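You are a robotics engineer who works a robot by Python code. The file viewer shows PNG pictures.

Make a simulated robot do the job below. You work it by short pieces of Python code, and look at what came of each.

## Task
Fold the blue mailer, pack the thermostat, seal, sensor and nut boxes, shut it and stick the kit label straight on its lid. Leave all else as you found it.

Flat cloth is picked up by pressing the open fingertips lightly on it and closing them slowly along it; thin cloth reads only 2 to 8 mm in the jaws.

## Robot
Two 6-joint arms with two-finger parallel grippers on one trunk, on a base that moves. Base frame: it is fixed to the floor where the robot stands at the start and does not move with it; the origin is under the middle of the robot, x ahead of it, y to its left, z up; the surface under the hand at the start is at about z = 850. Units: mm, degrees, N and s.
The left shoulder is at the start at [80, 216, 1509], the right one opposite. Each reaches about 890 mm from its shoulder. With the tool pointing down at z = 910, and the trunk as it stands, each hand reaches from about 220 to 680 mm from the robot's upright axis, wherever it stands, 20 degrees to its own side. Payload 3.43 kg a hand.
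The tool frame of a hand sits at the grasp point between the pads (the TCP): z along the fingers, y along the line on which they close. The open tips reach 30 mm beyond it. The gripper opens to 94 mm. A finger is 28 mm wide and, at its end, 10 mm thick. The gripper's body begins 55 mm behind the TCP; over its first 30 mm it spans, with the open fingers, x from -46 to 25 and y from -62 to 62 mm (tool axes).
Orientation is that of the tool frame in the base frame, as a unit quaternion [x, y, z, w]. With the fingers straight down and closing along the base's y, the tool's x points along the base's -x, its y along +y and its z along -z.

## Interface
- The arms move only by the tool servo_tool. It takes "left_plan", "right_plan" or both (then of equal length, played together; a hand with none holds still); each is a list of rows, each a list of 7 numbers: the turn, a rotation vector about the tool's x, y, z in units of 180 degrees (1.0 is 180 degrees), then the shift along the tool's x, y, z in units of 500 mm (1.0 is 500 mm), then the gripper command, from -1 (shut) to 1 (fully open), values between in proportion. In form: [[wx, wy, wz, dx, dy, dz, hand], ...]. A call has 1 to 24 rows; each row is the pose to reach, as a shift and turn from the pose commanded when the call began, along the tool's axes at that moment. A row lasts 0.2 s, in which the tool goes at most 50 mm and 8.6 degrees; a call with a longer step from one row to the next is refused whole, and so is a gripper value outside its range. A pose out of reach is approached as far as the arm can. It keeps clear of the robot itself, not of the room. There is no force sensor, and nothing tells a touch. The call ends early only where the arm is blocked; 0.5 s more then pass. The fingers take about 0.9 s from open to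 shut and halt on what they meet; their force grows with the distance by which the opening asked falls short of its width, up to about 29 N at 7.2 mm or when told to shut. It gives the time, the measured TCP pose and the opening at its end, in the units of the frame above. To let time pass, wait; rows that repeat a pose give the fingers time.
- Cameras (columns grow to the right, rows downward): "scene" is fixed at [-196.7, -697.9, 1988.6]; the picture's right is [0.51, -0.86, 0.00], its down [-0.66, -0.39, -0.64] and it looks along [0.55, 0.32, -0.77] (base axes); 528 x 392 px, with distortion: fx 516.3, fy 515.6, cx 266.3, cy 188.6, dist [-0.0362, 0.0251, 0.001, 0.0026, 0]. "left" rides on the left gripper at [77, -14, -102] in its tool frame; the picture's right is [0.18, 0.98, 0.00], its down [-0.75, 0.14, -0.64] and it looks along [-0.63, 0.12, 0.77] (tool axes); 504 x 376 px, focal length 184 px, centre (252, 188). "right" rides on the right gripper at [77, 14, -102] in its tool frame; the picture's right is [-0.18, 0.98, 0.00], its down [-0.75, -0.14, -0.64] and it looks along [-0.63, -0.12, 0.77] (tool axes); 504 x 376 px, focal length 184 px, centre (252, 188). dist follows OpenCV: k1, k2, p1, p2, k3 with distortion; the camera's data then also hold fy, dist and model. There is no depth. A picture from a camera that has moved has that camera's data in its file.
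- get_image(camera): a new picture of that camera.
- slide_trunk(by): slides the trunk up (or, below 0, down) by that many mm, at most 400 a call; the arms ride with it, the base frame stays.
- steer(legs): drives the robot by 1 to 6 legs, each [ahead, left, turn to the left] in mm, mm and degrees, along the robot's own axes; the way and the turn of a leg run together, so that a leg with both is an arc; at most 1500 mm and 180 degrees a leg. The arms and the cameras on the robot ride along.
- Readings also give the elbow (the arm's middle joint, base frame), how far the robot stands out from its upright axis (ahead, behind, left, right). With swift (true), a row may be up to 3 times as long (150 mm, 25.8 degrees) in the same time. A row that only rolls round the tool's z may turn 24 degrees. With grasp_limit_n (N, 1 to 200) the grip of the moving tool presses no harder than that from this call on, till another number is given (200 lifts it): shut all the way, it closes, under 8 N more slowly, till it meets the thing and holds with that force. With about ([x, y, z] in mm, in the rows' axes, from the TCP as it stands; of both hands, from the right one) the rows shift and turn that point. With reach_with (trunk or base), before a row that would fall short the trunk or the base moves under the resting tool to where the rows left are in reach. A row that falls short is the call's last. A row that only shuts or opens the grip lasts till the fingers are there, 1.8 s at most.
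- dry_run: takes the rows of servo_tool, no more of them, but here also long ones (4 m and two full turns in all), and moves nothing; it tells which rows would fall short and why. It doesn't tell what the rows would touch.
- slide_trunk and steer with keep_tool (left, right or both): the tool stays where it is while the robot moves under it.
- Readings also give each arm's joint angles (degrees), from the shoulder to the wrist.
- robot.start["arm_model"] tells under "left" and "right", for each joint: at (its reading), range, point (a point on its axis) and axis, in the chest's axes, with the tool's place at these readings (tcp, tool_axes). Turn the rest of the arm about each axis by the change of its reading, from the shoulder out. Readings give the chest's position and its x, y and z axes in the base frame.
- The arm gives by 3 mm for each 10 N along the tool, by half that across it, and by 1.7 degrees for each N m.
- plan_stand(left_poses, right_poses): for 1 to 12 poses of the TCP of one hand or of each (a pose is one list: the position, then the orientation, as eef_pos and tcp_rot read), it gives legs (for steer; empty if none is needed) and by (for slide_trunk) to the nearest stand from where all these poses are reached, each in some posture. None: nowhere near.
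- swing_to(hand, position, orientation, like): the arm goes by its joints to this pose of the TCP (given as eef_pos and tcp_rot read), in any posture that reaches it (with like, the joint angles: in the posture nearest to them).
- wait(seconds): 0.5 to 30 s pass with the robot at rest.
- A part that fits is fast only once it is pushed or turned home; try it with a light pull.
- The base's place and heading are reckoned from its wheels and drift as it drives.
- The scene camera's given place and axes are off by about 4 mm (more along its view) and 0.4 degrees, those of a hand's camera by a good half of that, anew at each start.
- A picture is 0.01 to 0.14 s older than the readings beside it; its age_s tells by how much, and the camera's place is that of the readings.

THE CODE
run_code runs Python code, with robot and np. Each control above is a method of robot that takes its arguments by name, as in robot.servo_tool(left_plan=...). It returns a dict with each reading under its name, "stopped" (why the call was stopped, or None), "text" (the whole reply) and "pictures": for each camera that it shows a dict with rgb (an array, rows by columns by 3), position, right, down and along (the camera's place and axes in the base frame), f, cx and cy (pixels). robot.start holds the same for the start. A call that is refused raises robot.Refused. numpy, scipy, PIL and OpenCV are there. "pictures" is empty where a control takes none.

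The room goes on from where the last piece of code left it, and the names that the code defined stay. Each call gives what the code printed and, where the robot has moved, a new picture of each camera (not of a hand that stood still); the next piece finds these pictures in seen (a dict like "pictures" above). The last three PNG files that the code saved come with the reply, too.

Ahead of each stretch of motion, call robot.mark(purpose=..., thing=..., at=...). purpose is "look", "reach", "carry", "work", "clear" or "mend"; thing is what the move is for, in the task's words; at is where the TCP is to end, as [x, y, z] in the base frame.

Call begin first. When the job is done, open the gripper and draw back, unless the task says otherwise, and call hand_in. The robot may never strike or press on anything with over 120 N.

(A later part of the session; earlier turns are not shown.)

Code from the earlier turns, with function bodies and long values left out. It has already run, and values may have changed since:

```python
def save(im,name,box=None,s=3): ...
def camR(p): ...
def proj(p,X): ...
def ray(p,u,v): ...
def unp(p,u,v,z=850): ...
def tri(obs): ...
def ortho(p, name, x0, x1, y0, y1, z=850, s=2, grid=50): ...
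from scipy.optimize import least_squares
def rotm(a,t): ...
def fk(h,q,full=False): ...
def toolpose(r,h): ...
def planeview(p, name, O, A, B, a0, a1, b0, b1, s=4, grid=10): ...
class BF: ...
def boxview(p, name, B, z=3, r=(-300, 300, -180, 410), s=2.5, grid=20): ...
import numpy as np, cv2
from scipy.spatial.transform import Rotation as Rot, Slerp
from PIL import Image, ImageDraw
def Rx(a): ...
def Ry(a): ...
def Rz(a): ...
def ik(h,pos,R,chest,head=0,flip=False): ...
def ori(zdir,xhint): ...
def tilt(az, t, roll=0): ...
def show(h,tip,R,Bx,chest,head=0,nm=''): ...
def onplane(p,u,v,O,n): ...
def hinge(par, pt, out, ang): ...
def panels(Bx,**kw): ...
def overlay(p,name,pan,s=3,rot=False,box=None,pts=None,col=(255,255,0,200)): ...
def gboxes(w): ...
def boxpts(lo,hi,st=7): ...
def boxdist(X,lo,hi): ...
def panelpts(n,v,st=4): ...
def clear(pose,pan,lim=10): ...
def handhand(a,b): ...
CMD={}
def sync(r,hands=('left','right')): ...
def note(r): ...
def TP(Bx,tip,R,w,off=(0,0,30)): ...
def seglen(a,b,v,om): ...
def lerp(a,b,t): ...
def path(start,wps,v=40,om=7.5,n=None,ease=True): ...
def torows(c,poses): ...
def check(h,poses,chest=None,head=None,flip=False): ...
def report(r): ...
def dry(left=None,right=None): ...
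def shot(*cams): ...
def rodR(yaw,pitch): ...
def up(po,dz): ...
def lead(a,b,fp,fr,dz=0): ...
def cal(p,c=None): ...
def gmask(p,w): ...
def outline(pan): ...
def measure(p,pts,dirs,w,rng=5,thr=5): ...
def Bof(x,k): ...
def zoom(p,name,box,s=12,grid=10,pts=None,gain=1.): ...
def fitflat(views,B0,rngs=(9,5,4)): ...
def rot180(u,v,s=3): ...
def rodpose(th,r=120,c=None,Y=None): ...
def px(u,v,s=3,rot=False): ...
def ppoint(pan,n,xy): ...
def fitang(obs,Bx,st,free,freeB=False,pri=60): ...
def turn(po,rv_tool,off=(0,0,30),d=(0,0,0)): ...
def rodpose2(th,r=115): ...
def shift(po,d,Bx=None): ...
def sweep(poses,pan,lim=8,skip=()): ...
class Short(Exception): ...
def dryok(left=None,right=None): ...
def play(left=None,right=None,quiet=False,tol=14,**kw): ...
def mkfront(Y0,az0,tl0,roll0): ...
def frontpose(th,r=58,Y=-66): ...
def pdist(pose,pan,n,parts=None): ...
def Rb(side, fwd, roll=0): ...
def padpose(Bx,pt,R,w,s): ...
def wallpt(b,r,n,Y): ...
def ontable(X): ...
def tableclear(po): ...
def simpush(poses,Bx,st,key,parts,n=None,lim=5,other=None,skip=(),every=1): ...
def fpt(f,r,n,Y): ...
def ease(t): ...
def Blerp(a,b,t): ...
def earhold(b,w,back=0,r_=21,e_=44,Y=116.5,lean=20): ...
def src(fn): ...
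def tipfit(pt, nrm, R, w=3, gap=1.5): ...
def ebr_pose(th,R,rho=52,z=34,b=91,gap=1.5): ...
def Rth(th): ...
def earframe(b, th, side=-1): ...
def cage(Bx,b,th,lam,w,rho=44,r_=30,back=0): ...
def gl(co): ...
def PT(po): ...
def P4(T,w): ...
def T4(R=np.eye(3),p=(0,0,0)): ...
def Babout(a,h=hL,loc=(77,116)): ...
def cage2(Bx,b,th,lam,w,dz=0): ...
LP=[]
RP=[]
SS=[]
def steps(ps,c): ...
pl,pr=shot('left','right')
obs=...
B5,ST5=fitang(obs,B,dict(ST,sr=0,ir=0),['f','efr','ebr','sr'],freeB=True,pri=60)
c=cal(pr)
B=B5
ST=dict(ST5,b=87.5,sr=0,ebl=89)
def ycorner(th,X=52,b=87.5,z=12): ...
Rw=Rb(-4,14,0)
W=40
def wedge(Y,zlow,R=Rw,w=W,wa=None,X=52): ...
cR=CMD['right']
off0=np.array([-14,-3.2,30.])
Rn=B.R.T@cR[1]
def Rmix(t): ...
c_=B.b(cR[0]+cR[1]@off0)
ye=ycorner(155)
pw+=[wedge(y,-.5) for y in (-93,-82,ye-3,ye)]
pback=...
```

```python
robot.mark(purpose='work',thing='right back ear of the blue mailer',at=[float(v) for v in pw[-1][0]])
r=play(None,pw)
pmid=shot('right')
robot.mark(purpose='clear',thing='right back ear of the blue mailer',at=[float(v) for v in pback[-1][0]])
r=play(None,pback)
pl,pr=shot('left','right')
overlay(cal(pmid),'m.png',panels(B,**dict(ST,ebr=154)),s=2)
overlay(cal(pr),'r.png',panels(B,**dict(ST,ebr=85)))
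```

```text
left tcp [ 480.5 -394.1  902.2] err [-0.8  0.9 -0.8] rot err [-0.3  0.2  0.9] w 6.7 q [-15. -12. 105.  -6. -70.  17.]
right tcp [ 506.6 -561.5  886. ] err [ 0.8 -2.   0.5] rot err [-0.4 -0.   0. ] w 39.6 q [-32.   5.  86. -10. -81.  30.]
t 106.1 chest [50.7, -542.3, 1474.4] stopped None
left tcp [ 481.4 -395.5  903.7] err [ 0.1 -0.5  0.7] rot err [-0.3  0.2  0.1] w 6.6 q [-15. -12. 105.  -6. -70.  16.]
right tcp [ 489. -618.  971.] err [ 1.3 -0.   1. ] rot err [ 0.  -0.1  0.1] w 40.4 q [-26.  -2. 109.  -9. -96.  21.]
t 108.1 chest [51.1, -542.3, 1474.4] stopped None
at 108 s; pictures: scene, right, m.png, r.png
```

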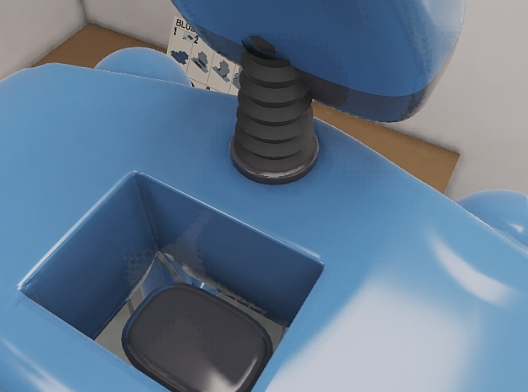

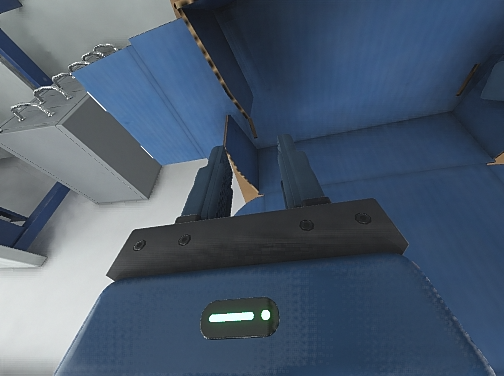

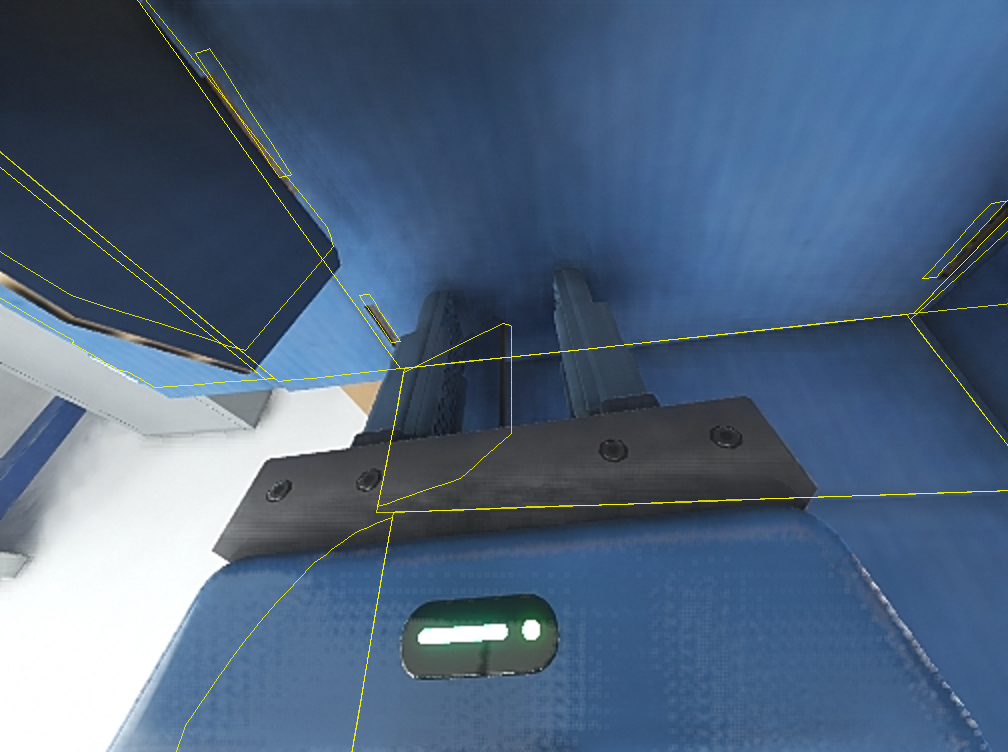

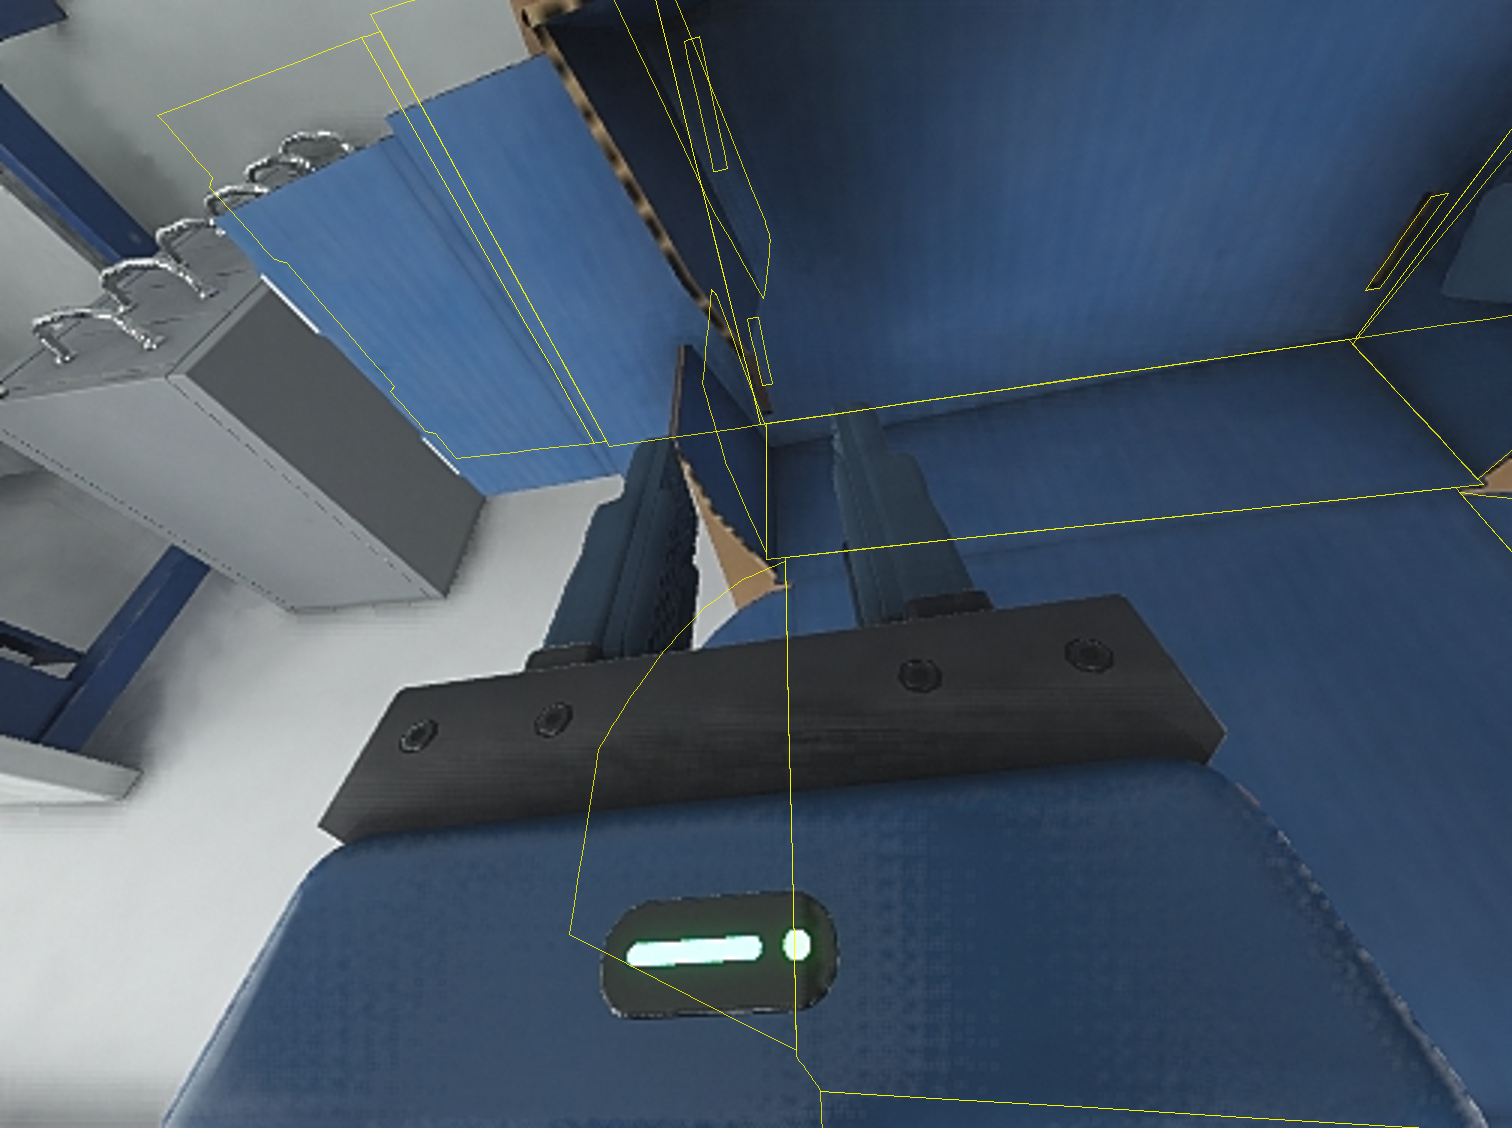

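```python
obs=[(pr,'ir',(73,-70.5),px(214,217)),(pr,'sr',(75,-77),px(386,118)),(pr,'ir',(73,70.5),px(484,496)),(pr,'f',(74.5,116),px(528,18)),(pr,'ebr',(71.5,7),px(684,345)),(pr,'ebr',(71.5,57),px(674,447)),(pr,'b',(75,-116),px(778,583)),(pr,'b',(0,116),px(1352,340)),(pr,'b',(75,116),px(1480,487)),(pr,'base',(56,-111.5,1.5),px(768,412)),(pr,'efr',(71.5,-57),px(750,362))]
B6,ST6=fitang(obs,B,dict(ST,ebr=80),['f','efr','ebr','sr','b'],freeB=True,pri=60)
overlay(cal(pr),'r.png',panels(B6,**ST6)); overlay(cal(pl),'l.png',panels(B6,**dict(ST6,ebl=89-(B6.a-B.a))),s=2)
print(B6.w([77,116,0]))
```

```text
{'f': 79.1, 'efr': 103.4, 'ebr': 75.9, 'sr': 0.9, 'b': 85.4} [ 478.4 -519.8    7.8] res [-0.5  0.4  1.7  0.1  0.5 -0.   0.7  0.5 -0.   0.8  0.1 -0.5 -0.9 -0.  -0.8 -1.1 -0.2  0.3  0.8  0.6 -1.8 -3.5]
[ 538.87810101 -394.36575494  851.5       ]
at 108 s; pictures: r.png, l.png
```

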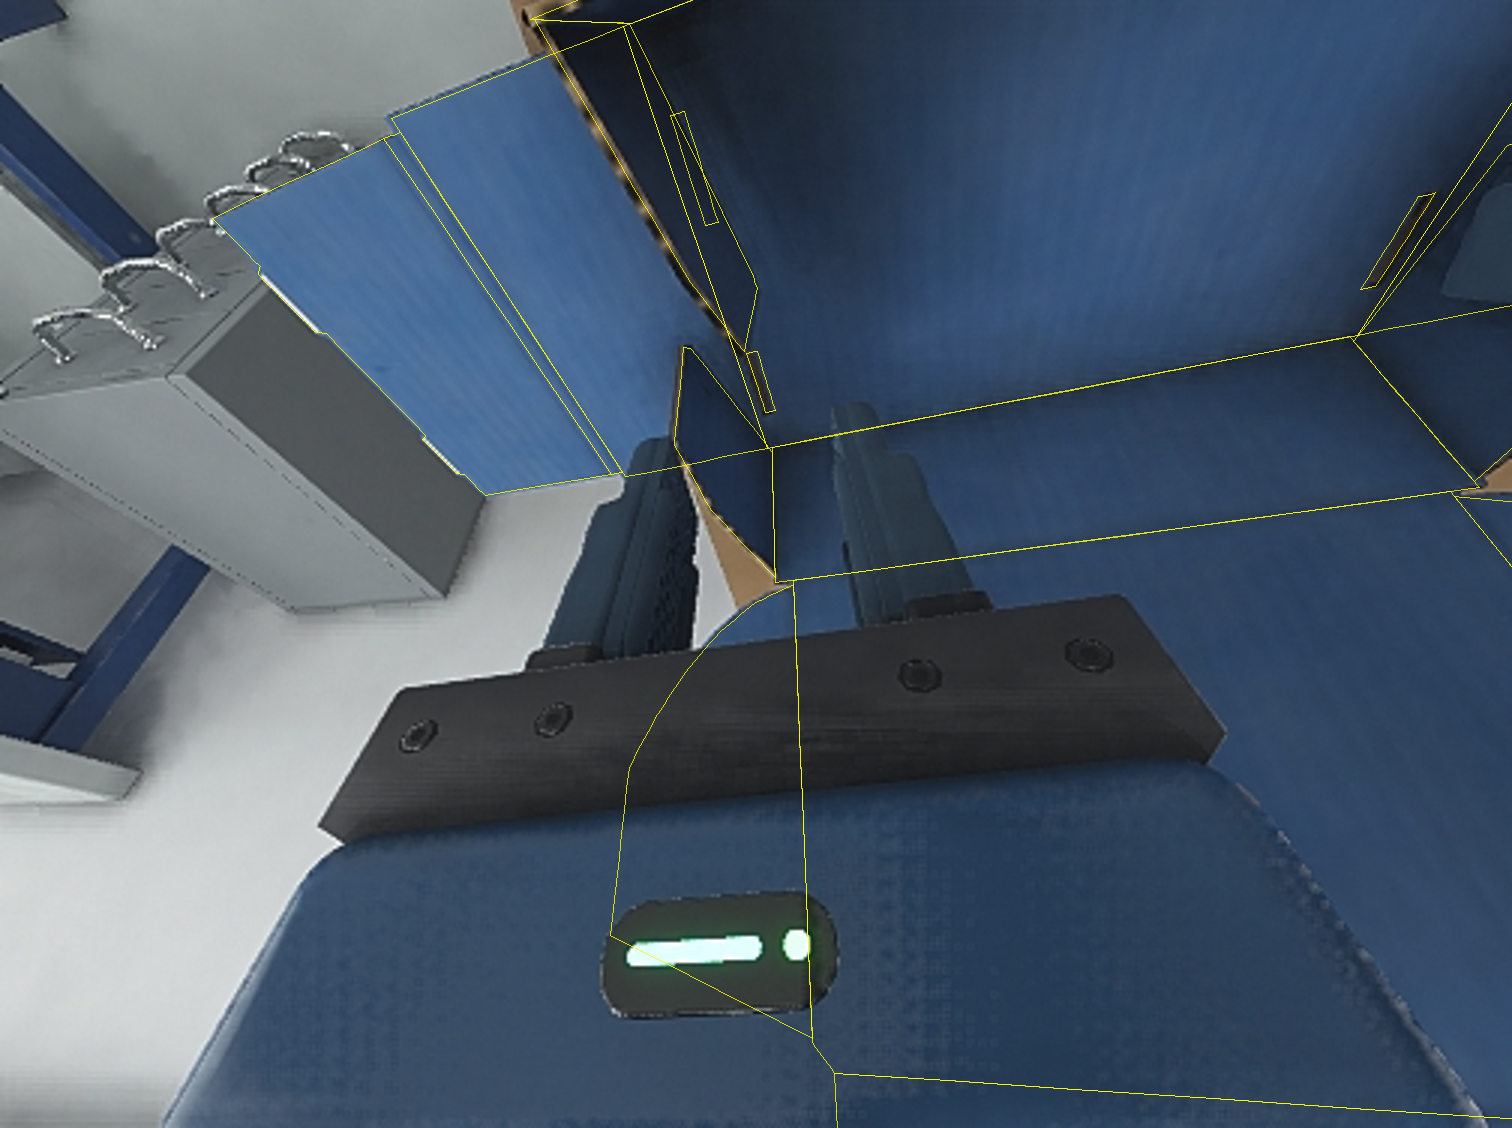

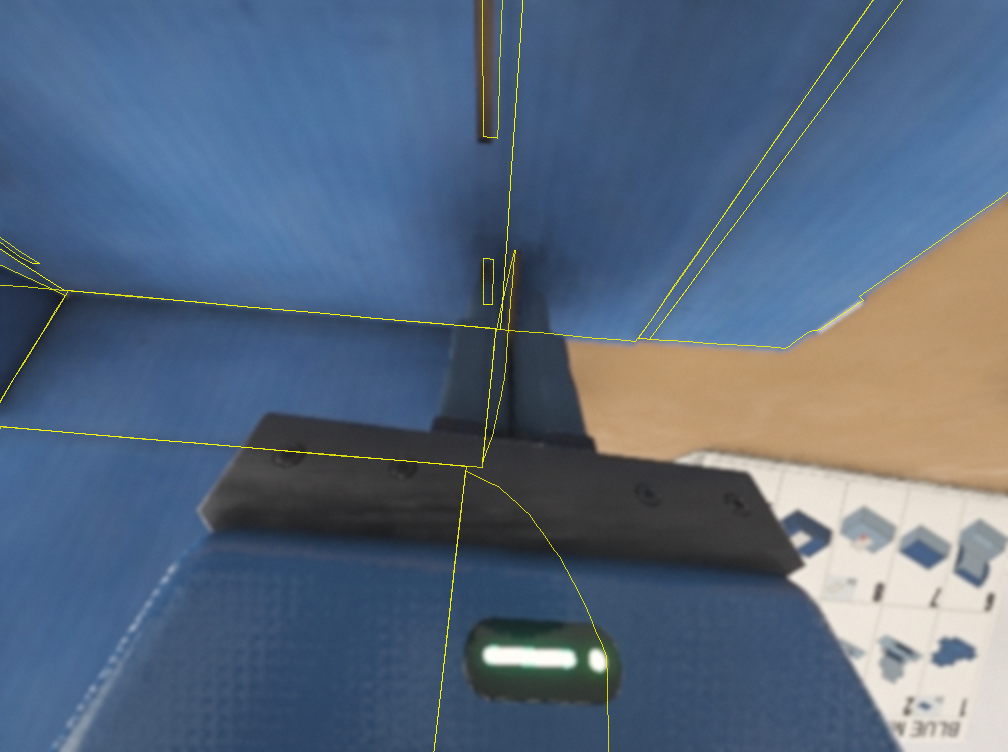

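```python
from scipy.optimize import minimize
B=B6; ST=dict(ST6,ebl=85)
def chain(q):
    s,t,i=np.radians(q); p0=np.array([118.5,1.2]); d=lambda a:np.array([np.cos(a),np.sin(a)])
    p1=p0+75*d(s); p2=p1+6*d(s+t); p3=p2+73*d(s+t+i); return p0,p1,p2,p3
def chainpts(q):
    p0,p1,p2,p3=chain(q); return np.vstack([np.linspace(p0,p1,50),np.linspace(p1,p2,4),np.linspace(p2,p3,50)])
def hand2(P,lam,w):
    l=np.radians(lam); d=np.array([-np.sin(l),-np.cos(l)]); c=np.array([-np.cos(l),np.sin(l)])
    rect=[(-10,0,-26,0),(-15.5,0,-85,-26),(w,w+10,-26,0),(w,w+15.5,-85,-26),(w/2-62,w/2+62,-165,-85)]
    return np.array(P,float),c,d,rect
def sdist(X,H):
    P,c,d,rect=H; a=(X-P)@c; b=(X-P)@d; out=[]
    for a0,a1,b0,b1 in rect:
        da=np.maximum(a0-a,a-a1); db=np.maximum(b0-b,b-b1); out.append(np.hypot(np.maximum(da,0),np.maximum(db,0))+np.minimum(np.maximum(da,db),0))
    return np.array(out)
def sim2(keys,kr=(1,1,1),n=12,q0=(0,0,0),qm0=None,hb=2.5):
    q=np.array(q0,float); qm=np.array(qm0 if qm0 is not None else q0,float); kr=np.array(kr,float); res=[]
    for A,C in zip(keys,keys[1:]):
        for j in range(1,n+1):
            k_=np.array(A)+(np.array(C)-np.array(A))*j/n; H=hand2(k_[:2],k_[2],k_[3])
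            def E(x):
                U=np.where(x>qm,.25*x**2-.125*qm**2,.5*(x-.5*qm)**2)
                pen=np.maximum(hb-sdist(chainpts(x),H).min(1),0)
                return (kr*U).sum()+3000*(pen**2).sum()+2000*max(x[0]-91,0)**2+300*max(x[1]-95,0)**2+300*max(-x[0],0)**2
            q=minimize(E,q,method='Nelder-Mead',options=dict(initial_simplex=np.vstack([q,q+np.eye(3)*1.]),xatol=.05,fatol=.05)).x; qm=np.maximum(qm,q)
        res.append((k_,q.copy(),sdist(chainpts(q),H).min(1).round(1)))
    return res
def draw2(res,name):
    im=Image.new('RGB',(1500,330*((len(res)+3)//4)),'white'); D=ImageDraw.Draw(im)
    for j,(k_,q,dd) in enumerate(res):
        ox,oy=(j%4)*375,(j//4)*330+235; f=lambda p:(ox+(p[0]-20)*1.05,oy-p[1]*1.05)
        D.line([f((20,0)),f((157,0)),f((157,-25))],fill='brown',width=2); D.line([f((116,4)),f((116,73))],fill='green',width=2)
        D.line([f(p) for p in chain(q)],fill='blue',width=3); P,c,d,rect=hand2(k_[:2],k_[2],k_[3])
        for a0,a1,b0,b1 in rect: D.polygon([f(P+c*a+d*b) for a,b in((a0,b0),(a1,b0),(a1,b1),(a0,b1))],outline='black')
        D.text((ox+5,oy+50),f'{j} {np.round(k_)} q={q.round()}\n{dd}',fill='black')
    im.save(name)
KEY=[(325,-5,45,20),(272,-58,45,20),(258,-5,45,26),(232,32,45,34),(200,54,45,40),(165,64,45,44),(138,65,45,45),(122,64,42,45),(121,62,28,45),(121,59,14,45),(121,54,2,45),(121,42,0,44),(121,32,0,36),(121,28,0,22)]
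res=sim2(KEY); draw2(res,'sim.png')
```

```text
at 108 s; pictures: sim.png
```

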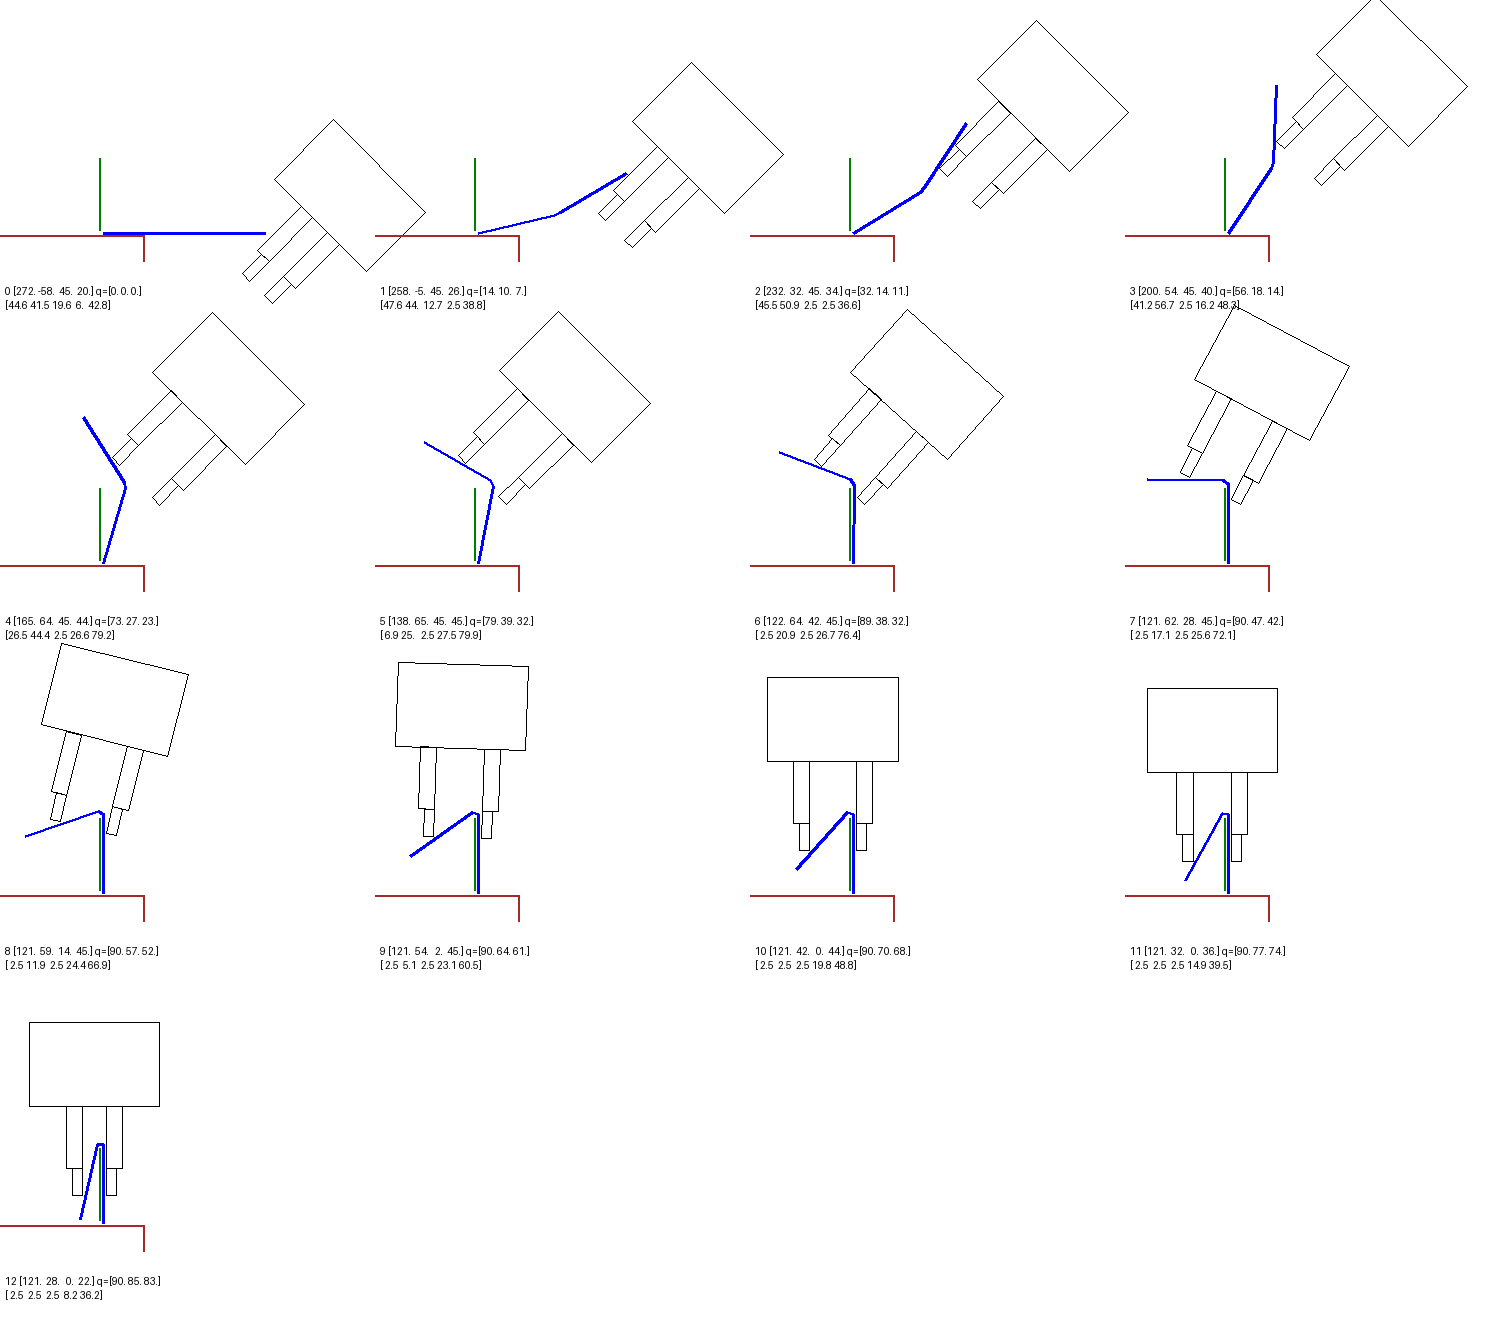

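```python
for kr in ((1,.3,.3),(1,3,3)):
    rs=sim2(KEY[:9],kr,n=8); print(kr,[x[1].round().astype(int).tolist() for x in rs])
def wallpose(Bx,k_,Xc=30,fwd=6,side=-1):
    u,z,lam,w=k_; return padpose(Bx,[Xc,side*u,z],Rb(-side*lam,fwd,0),w,side)
KP=[wallpose(B,k_) for k_ in KEY]
ap=path(CMD['right'],[wallpose(B,(200,82,18,30)),wallpose(B,(300,42,40,20)),KP[0],KP[1]],v=38,om=7.8)
print(len(ap),sweep(ap,panels(B,**ST),16),dryok(None,ap+KP[2:]))
for (k_,q,_),po in zip(res,KP[1:]):
    pan=panels(B,**dict(ST,sr=q[0],tr=q[1],ir=q[2],ebr=max(76,min(90,q[0]+10))))
    print(q.round(),{k:v for k,v in clear(po,pan,20).items() if k.split('/')[1] not in('sr','tr','ir')},tableclear(po))
print(check('right',ap[::3]+KP[1:]))
```

```text
(1, 0.3, 0.3) [[0, 0, 0], [8, 15, 13], [22, 31, 23], [19, 52, 45], [16, 59, 54], [15, 69, 65], [15, 72, 68], [15, 72, 68]]
(1, 3, 3) [[0, 0, 0], [19, 3, 3], [38, 6, 5], [61, 7, 4], [84, 7, 5], [91, 22, 18], [91, 36, 30], [91, 48, 40]]
11 {'f+/ir': (9.0, 9), 'g+/ir': (3.2, 9)} (True, 'every row is in reach')
[0. 0. 0.] {} 999
[14. 10.  7.] {} 999
[32. 14. 11.] {} 999
[56. 18. 14.] {} 999
[73. 27. 23.] {} 94.0
[79. 39. 32.] {'f-/ebr': 19.7} 57.0
[89. 38. 32.] {'f-/ebr': 4.8, 'body/dr': 18.4} 56.4
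[90. 47. 42.] {'f-/ebr': 3.8, 'g-/ebr': 19.6, 'body/dr': 18.3} 56.4
[90. 57. 52.] {'f-/ebr': 3.8, 'g-/ebr': 14.5, 'body/dr': 18.9} 55.6
[90. 64. 61.] {'f-/ebr': 3.8, 'g-/ebr': 7.8} 52.7
[90. 70. 68.] {'f-/ebr': 3.8, 'g-/ebr': 3.8, 'body/lid': 19.3, 'body/dr': 19.3} 41.0
[90. 77. 74.] {'f-/ebr': 3.8, 'g-/ebr': 3.8, 'body/lid': 18.5, 'body/dr': 18.5} 31.0
[90. 85. 83.] {'f+/ebr': 15.8, 'f-/ebr': 3.8, 'g+/ebr': 15.8, 'g-/ebr': 3.8, 'body/lid': 18.2, 'body2/lid': 19.8, 'body/dr': 18.2, 'body2/dr': 19.8} 27.0
right 17 rows; d max 684 min margin 10.5 q min [ -21.   -2.   12.   -4. -103.  -55.] max [ 26.  36. 109.  45. -77.  16.] step 42.0
[[ -20.5804497    -1.62873114  108.70067209   -3.70349302  -95.09087087   15.72839418]
 [   5.80439301    6.04712723   96.72995622   21.71011333 -101.09157901   -9.96910448]
 [  25.89314979   18.55774614   66.23493444   36.58791722 -102.65669428  -33.21809773]
 [  25.64255812   31.12346286   25.47346335   39.49436508  -83.399011    -50.14035074]
 [  24.39783846   36.1345103    12.47258116   41.02846333  -76.65916222  -54.6136057 ]
 [  22.66814568   19.13864335   54.7802969    40.56388744  -94.96670998  -36.94663035]
 [  19.40619767   13.87137995   69.93126454   42.39543987 -100.2580072   -27.92467627]
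 [  15.27237508   10.55235166   78.82137285   43.95410991 -101.49603952  -20.97914617]
 [  10.55645847    8.18546004   83.94999408   44.90665651 -100.16470647  -15.58316948]
 [   6.82918788    6.89673049   85.82108087   45.2336098   -97.93885626  -12.50284386]
 [   3.22419277    5.79088672   88.37070692   42.48485247  -95.91914718   -9.23872866]
 [  -4.19889039    4.30150946   94.87129705   28.39489561  -94.39922772   -1.49291584]
 [ -12.49295974    4.28130184   97.10549659   13.47550287  -94.0893511     5.95985735]
 [ -19.73172839    5.36340342   95.28681641    0.70151806  -94.36514617   12.09660699]
 [ -20.83288903    5.54222036   92.80328507   -1.37013808  -92.50246236   13.08110786]
 [ -20.26209481    5.37571009   91.21692966   -1.31077146  -90.73683869   12.55610542]
 [ -19.25709958    5.14346106   90.78409013   -1.20793771  -90.04995473   11.5719384 ]]
at 108 s; pictures: scene
```

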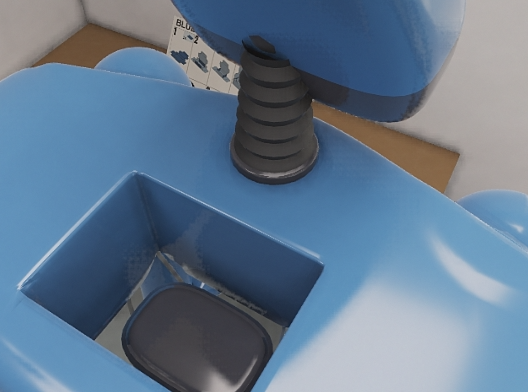

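```python
KEY=[(328,-3,45,20),(279,-50,45,20),(258,-6,45,26),(232,30,45,32),(200,50,45,38),(165,60,45,42),(138,62,45,44),(122,63,42,45),(121,62,28,45),(121,59,14,45),(121,54,2,45),(121,42,0,44),(121,32,0,36),(121,28,0,22)]
KP=[wallpose(B,k_) for k_ in KEY]
ap=path(CMD['right'],[wallpose(B,(200,82,18,30)),wallpose(B,(300,44,40,20)),KP[0],KP[1]],v=36,om=7.8)
lf=path(KP[1],[wallpose(B,(268,-36,45,22)),KP[2],KP[3]],v=20,ease=False)
print(len(ap),len(lf),sweep(ap,panels(B,**ST),16))
robot.mark(purpose='reach',thing='right side wall of the blue mailer',at=[float(v) for v in KP[1][0]])
r=play(None,ap)
robot.mark(purpose='work',thing='right side wall of the blue mailer',at=[float(v) for v in KP[-1][0]])
r=play(None,lf)
pl,pr=shot('left','right')
overlay(cal(pr),'r.png',panels(B,**dict(ST,sr=32,tr=14,ir=11)))
```

```text
12 5 {'f+/ir': (8.2, 10), 'g+/ir': (2.5, 11)}
left tcp [ 481.5 -395.6  903.7] err [ 0.2 -0.6  0.7] rot err [-0.2  0.2  0.1] w 6.6 q [-15. -12. 105.  -6. -70.  16.]
right tcp [ 546.3 -807.2  829.6] err [ 1.2 -0.7 -0. ] rot err [ 0.  -0.   0.1] w 19.5 q [ 25.  36.  13.  40. -78. -54.]
t 111.1 chest [50.2, -541.9, 1476.7] stopped None
left tcp [ 481.1 -395.3  904.1] err [-0.2 -0.3  1.1] rot err [-0.6  0.6  0.6] w 6.6 q [-15. -12. 105.  -6. -70.  16.]
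right tcp [ 538.2 -757.5  914. ] err [ 0.5 -1.7  0.2] rot err [ 0.1 -0.1 -0.2] w 31.6 q [  20.   14.   69.   42. -100.  -29.]
t 112.7 chest [50.4, -542.1, 1476.3] stopped None
at 113 s; pictures: scene, right, r.png
```

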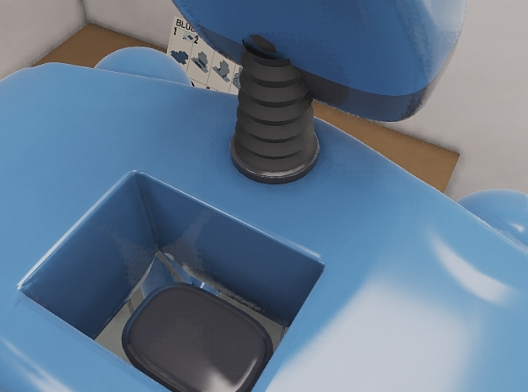

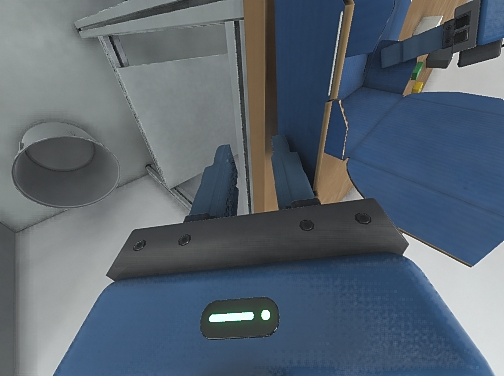

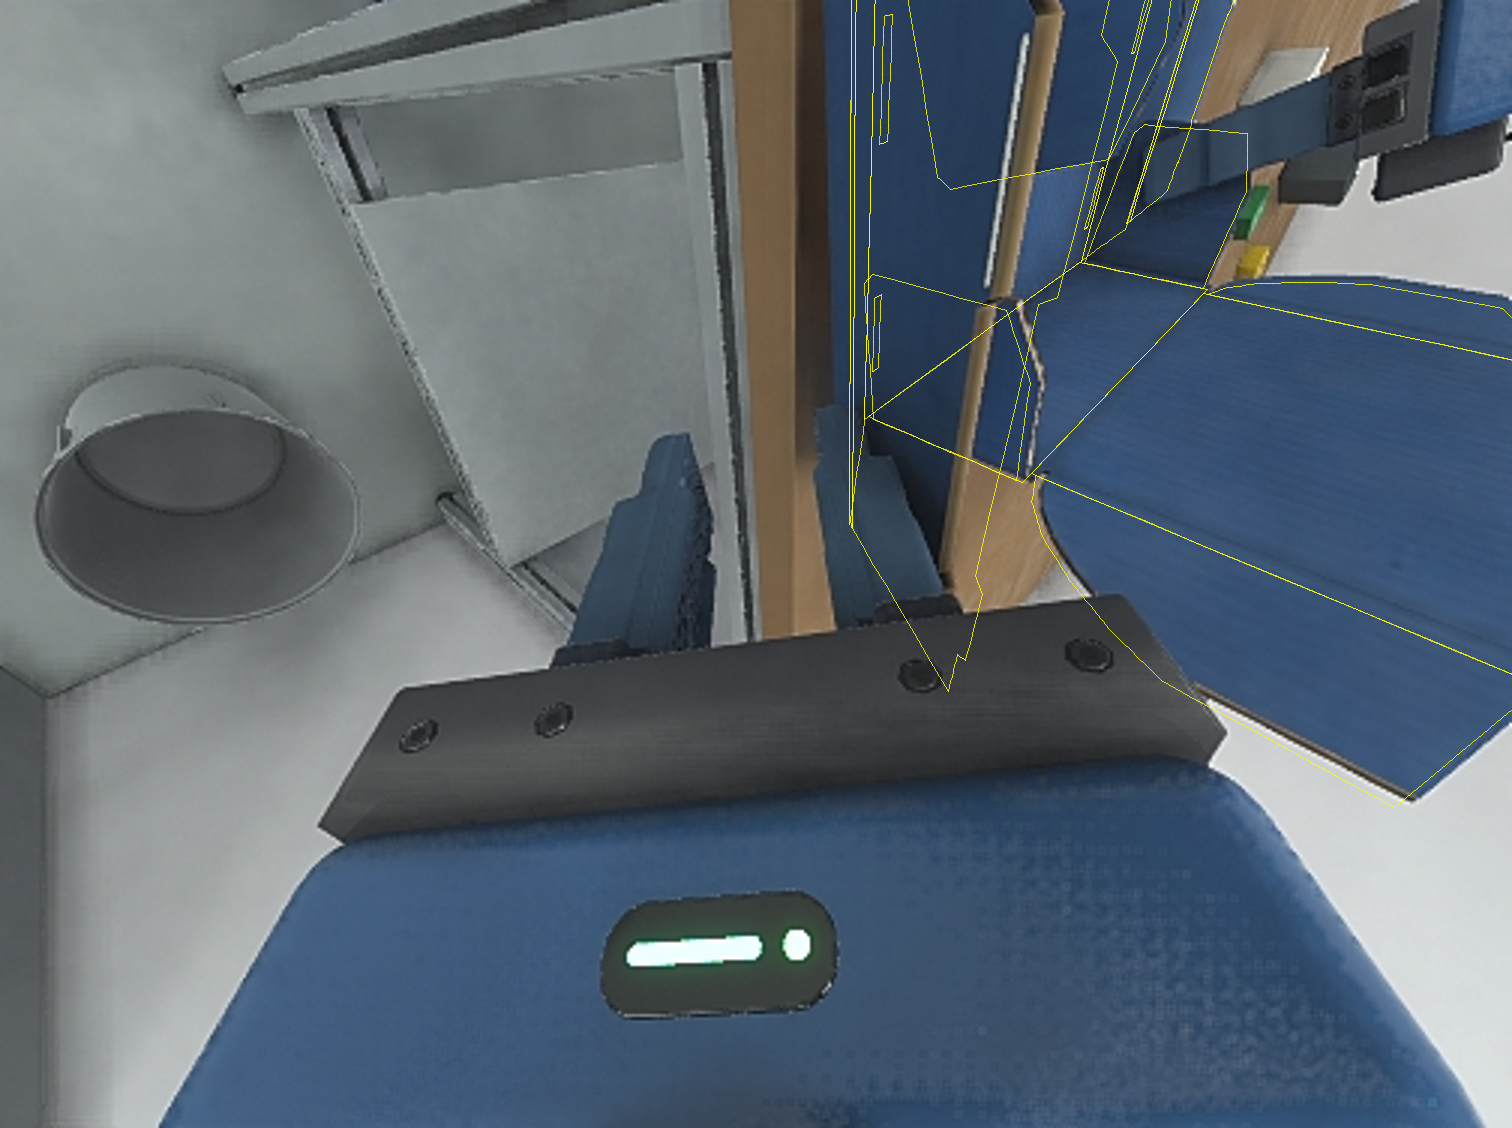

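```python
zoom(pr,'z.png',(240,0,420,220),s=5.,gain=1.7) if False else zoom(pr,'z.png',(240,0,420,220),s=5,gain=1.7)
overlay(cal(pl),'l.png',panels(B,**ST),s=2)
```

```text
at 113 s; pictures: z.png, l.png
```

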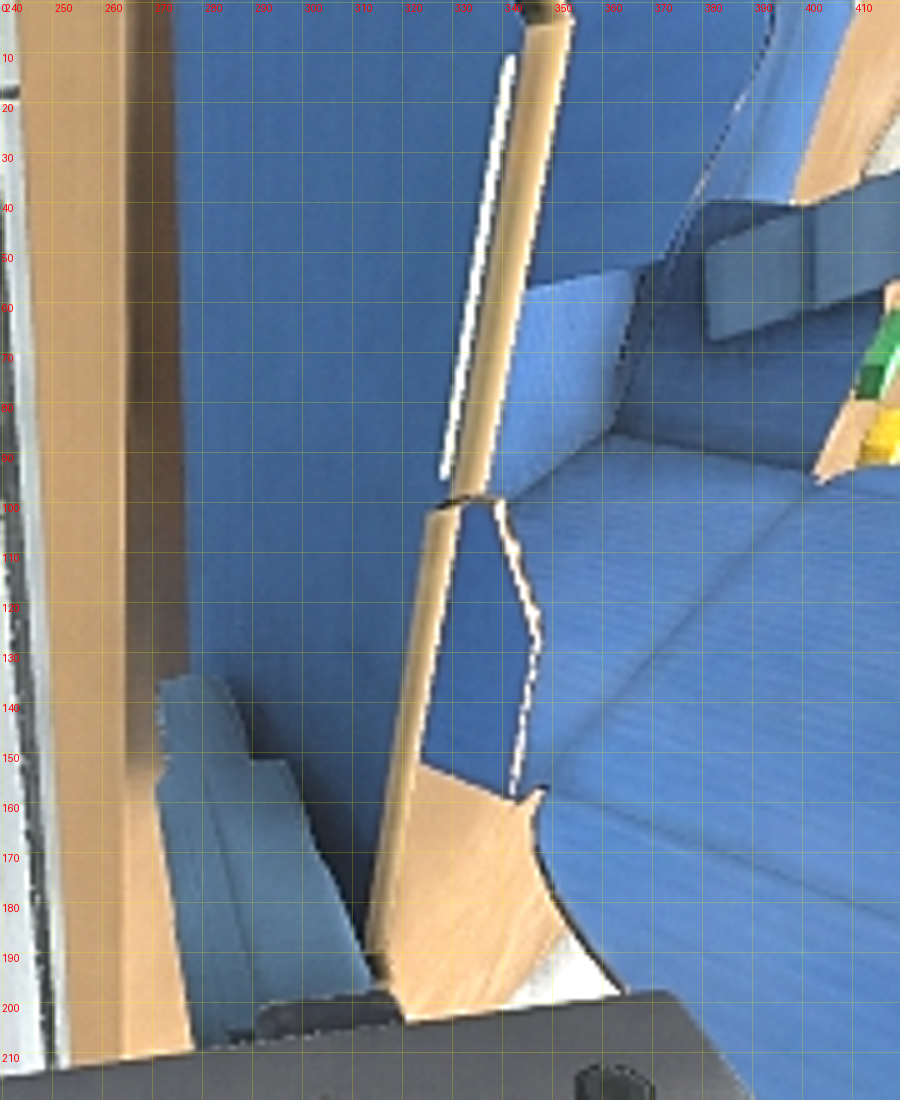

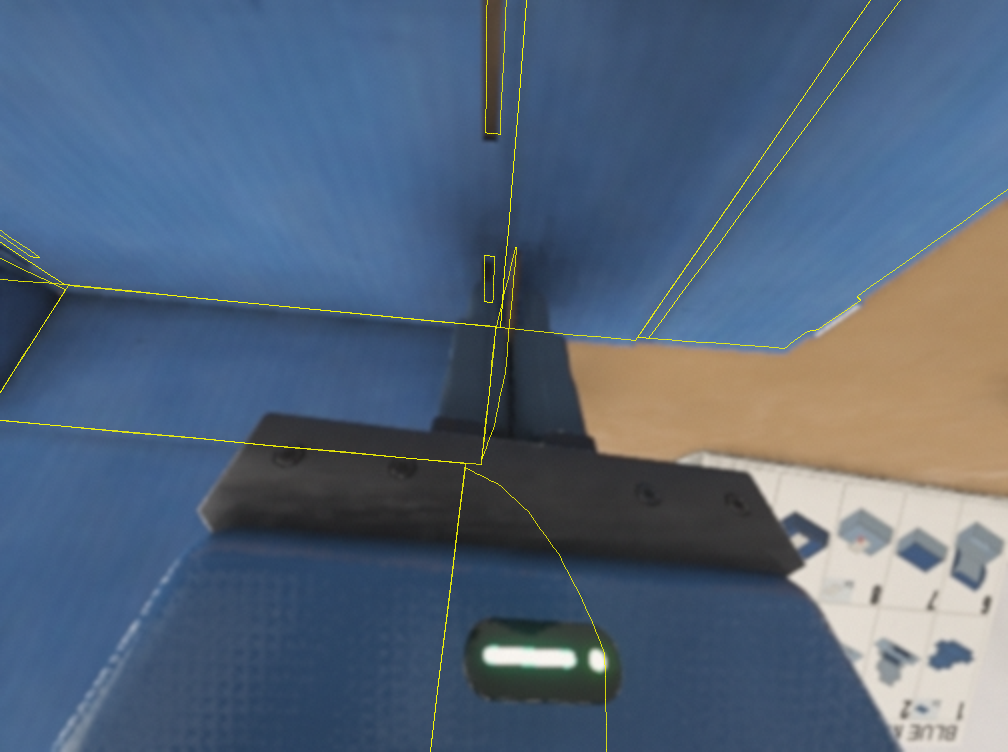

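```python
c=cal(pr)
def res_(x):
    pan=panels(B,**dict(ST,sr=x[0],tr=x[1],ir=x[1]*.8)); o=[]
    o+=list(proj(c,ppoint(pan,'ir',(76.5,-52)))-(349,4)); o+=list(proj(c,ppoint(pan,'ir',(76.5,-29)))-(334,98))
    q=np.array([proj(c,ppoint(pan,'sr',(75,y,-1.5))) for y in np.linspace(-60,77,20)]); o+=list(np.interp([10,130],q[:,1],q[:,0])-[274.3,277.3])
    return np.array(o)
s_=least_squares(res_,[35,8]); print(s_.x,s_.fun.round(1))
for kr in ((1,1,1),(1,1.5,1.5),(1,2,2)):
    rs=sim2(KEY[:9],kr,n=8); print(kr,[x[1].round().astype(int).tolist() for x in rs])
```

```text
[28.1301706  15.73662553] [ 2.  18.8  2.   1.6 -1.7 -1.6]
(1, 1, 1) [[0, 0, 0], [15, 8, 7], [30, 15, 12], [57, 13, 9], [78, 21, 18], [90, 27, 20], [89, 38, 34], [90, 48, 42]]
(1, 1.5, 1.5) [[0, 0, 0], [17, 5, 6], [33, 11, 9], [59, 9, 7], [81, 13, 10], [91, 24, 20], [90, 38, 32], [91, 48, 41]]
(1, 2, 2) [[0, 0, 0], [18, 5, 4], [35, 8, 7], [59, 7, 6], [83, 9, 7], [91, 24, 19], [91, 38, 30], [91, 47, 42]]
at 113 s; pictures: none, as the robot has not moved
```

```python
KEY2=[(232,30,45,32),(203,42,47,32),(170,52,47,36),(141,58,46,41),(122,61,42,45),(121,62,28,45),(121,59,14,45),(121,54,2,45)]
for kr in ((1,.4,.4),(1,.6,.6),(1,1,1),(1,2,2)):
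    rs=sim2(KEY[:4]+KEY2[1:],kr,n=8); print(kr,[x[1].round().astype(int).tolist() for x in rs[2:]])
    if kr[1]==.6: draw2(rs[2:],'sim.png')
```

```text
(1, 0.4, 0.4) [[26, 21, 19], [44, 30, 25], [68, 46, 19], [71, 48, 46], [89, 39, 37], [90, 47, 42], [90, 57, 52], [90, 66, 59]]
(1, 0.6, 0.6) [[28, 20, 14], [49, 18, 13], [75, 19, 12], [90, 31, 18], [89, 41, 34], [90, 51, 38], [90, 58, 51], [90, 64, 61]]
(1, 1, 1) [[30, 15, 12], [50, 12, 9], [76, 13, 8], [91, 25, 18], [89, 39, 36], [90, 48, 41], [90, 57, 52], [90, 65, 61]]
(1, 2, 2) [[35, 8, 7], [52, 7, 5], [77, 7, 3], [91, 25, 18], [91, 39, 33], [91, 48, 40], [91, 57, 51], [90, 66, 59]]
at 113 s; pictures: sim.png
```

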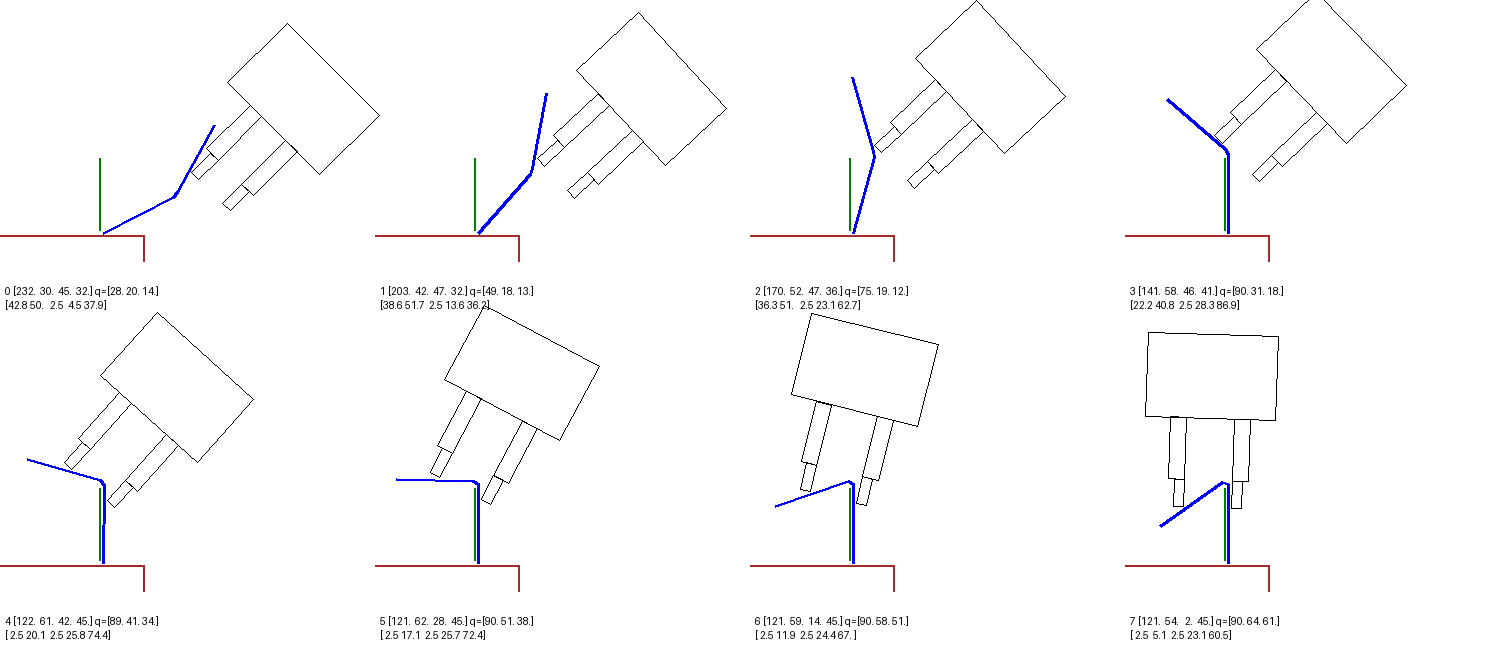

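```python
KEY2=[(203,43,47,33),(170,55,47,38),(141,62,45,43),(123,62,41,45),(121.5,62,28,45)]
p2=path(CMD['right'],[wallpose(B,k_) for k_ in KEY2],v=17,om=6)
print(len(p2))
r=play(None,p2)
pl,pr=shot('left','right')
overlay(cal(pr),'r.png',panels(B,**dict(ST,sr=90,tr=48,ir=41,ebr=90)))
overlay(cal(pl),'l.png',panels(B,**dict(ST,sr=90,tr=48,ir=41,ebr=90)),s=2)
```

```text
11
left tcp [ 480.8 -394.7  903. ] err [-0.5  0.3 -0. ] rot err [-0.3 -0.2  0.7] w 6.7 q [-15. -12. 105.  -6. -69.  16.]
right tcp [ 521.2 -630.3  952.7] err [1.2 0.6 2.4] rot err [ 0.5 -0.1  0. ] w 44.9 q [ -4.   5.  94.  29. -95.  -2.]
t 115.6 chest [49.4, -541.3, 1475.2] stopped None
at 116 s; pictures: scene, right, r.png, l.png
```

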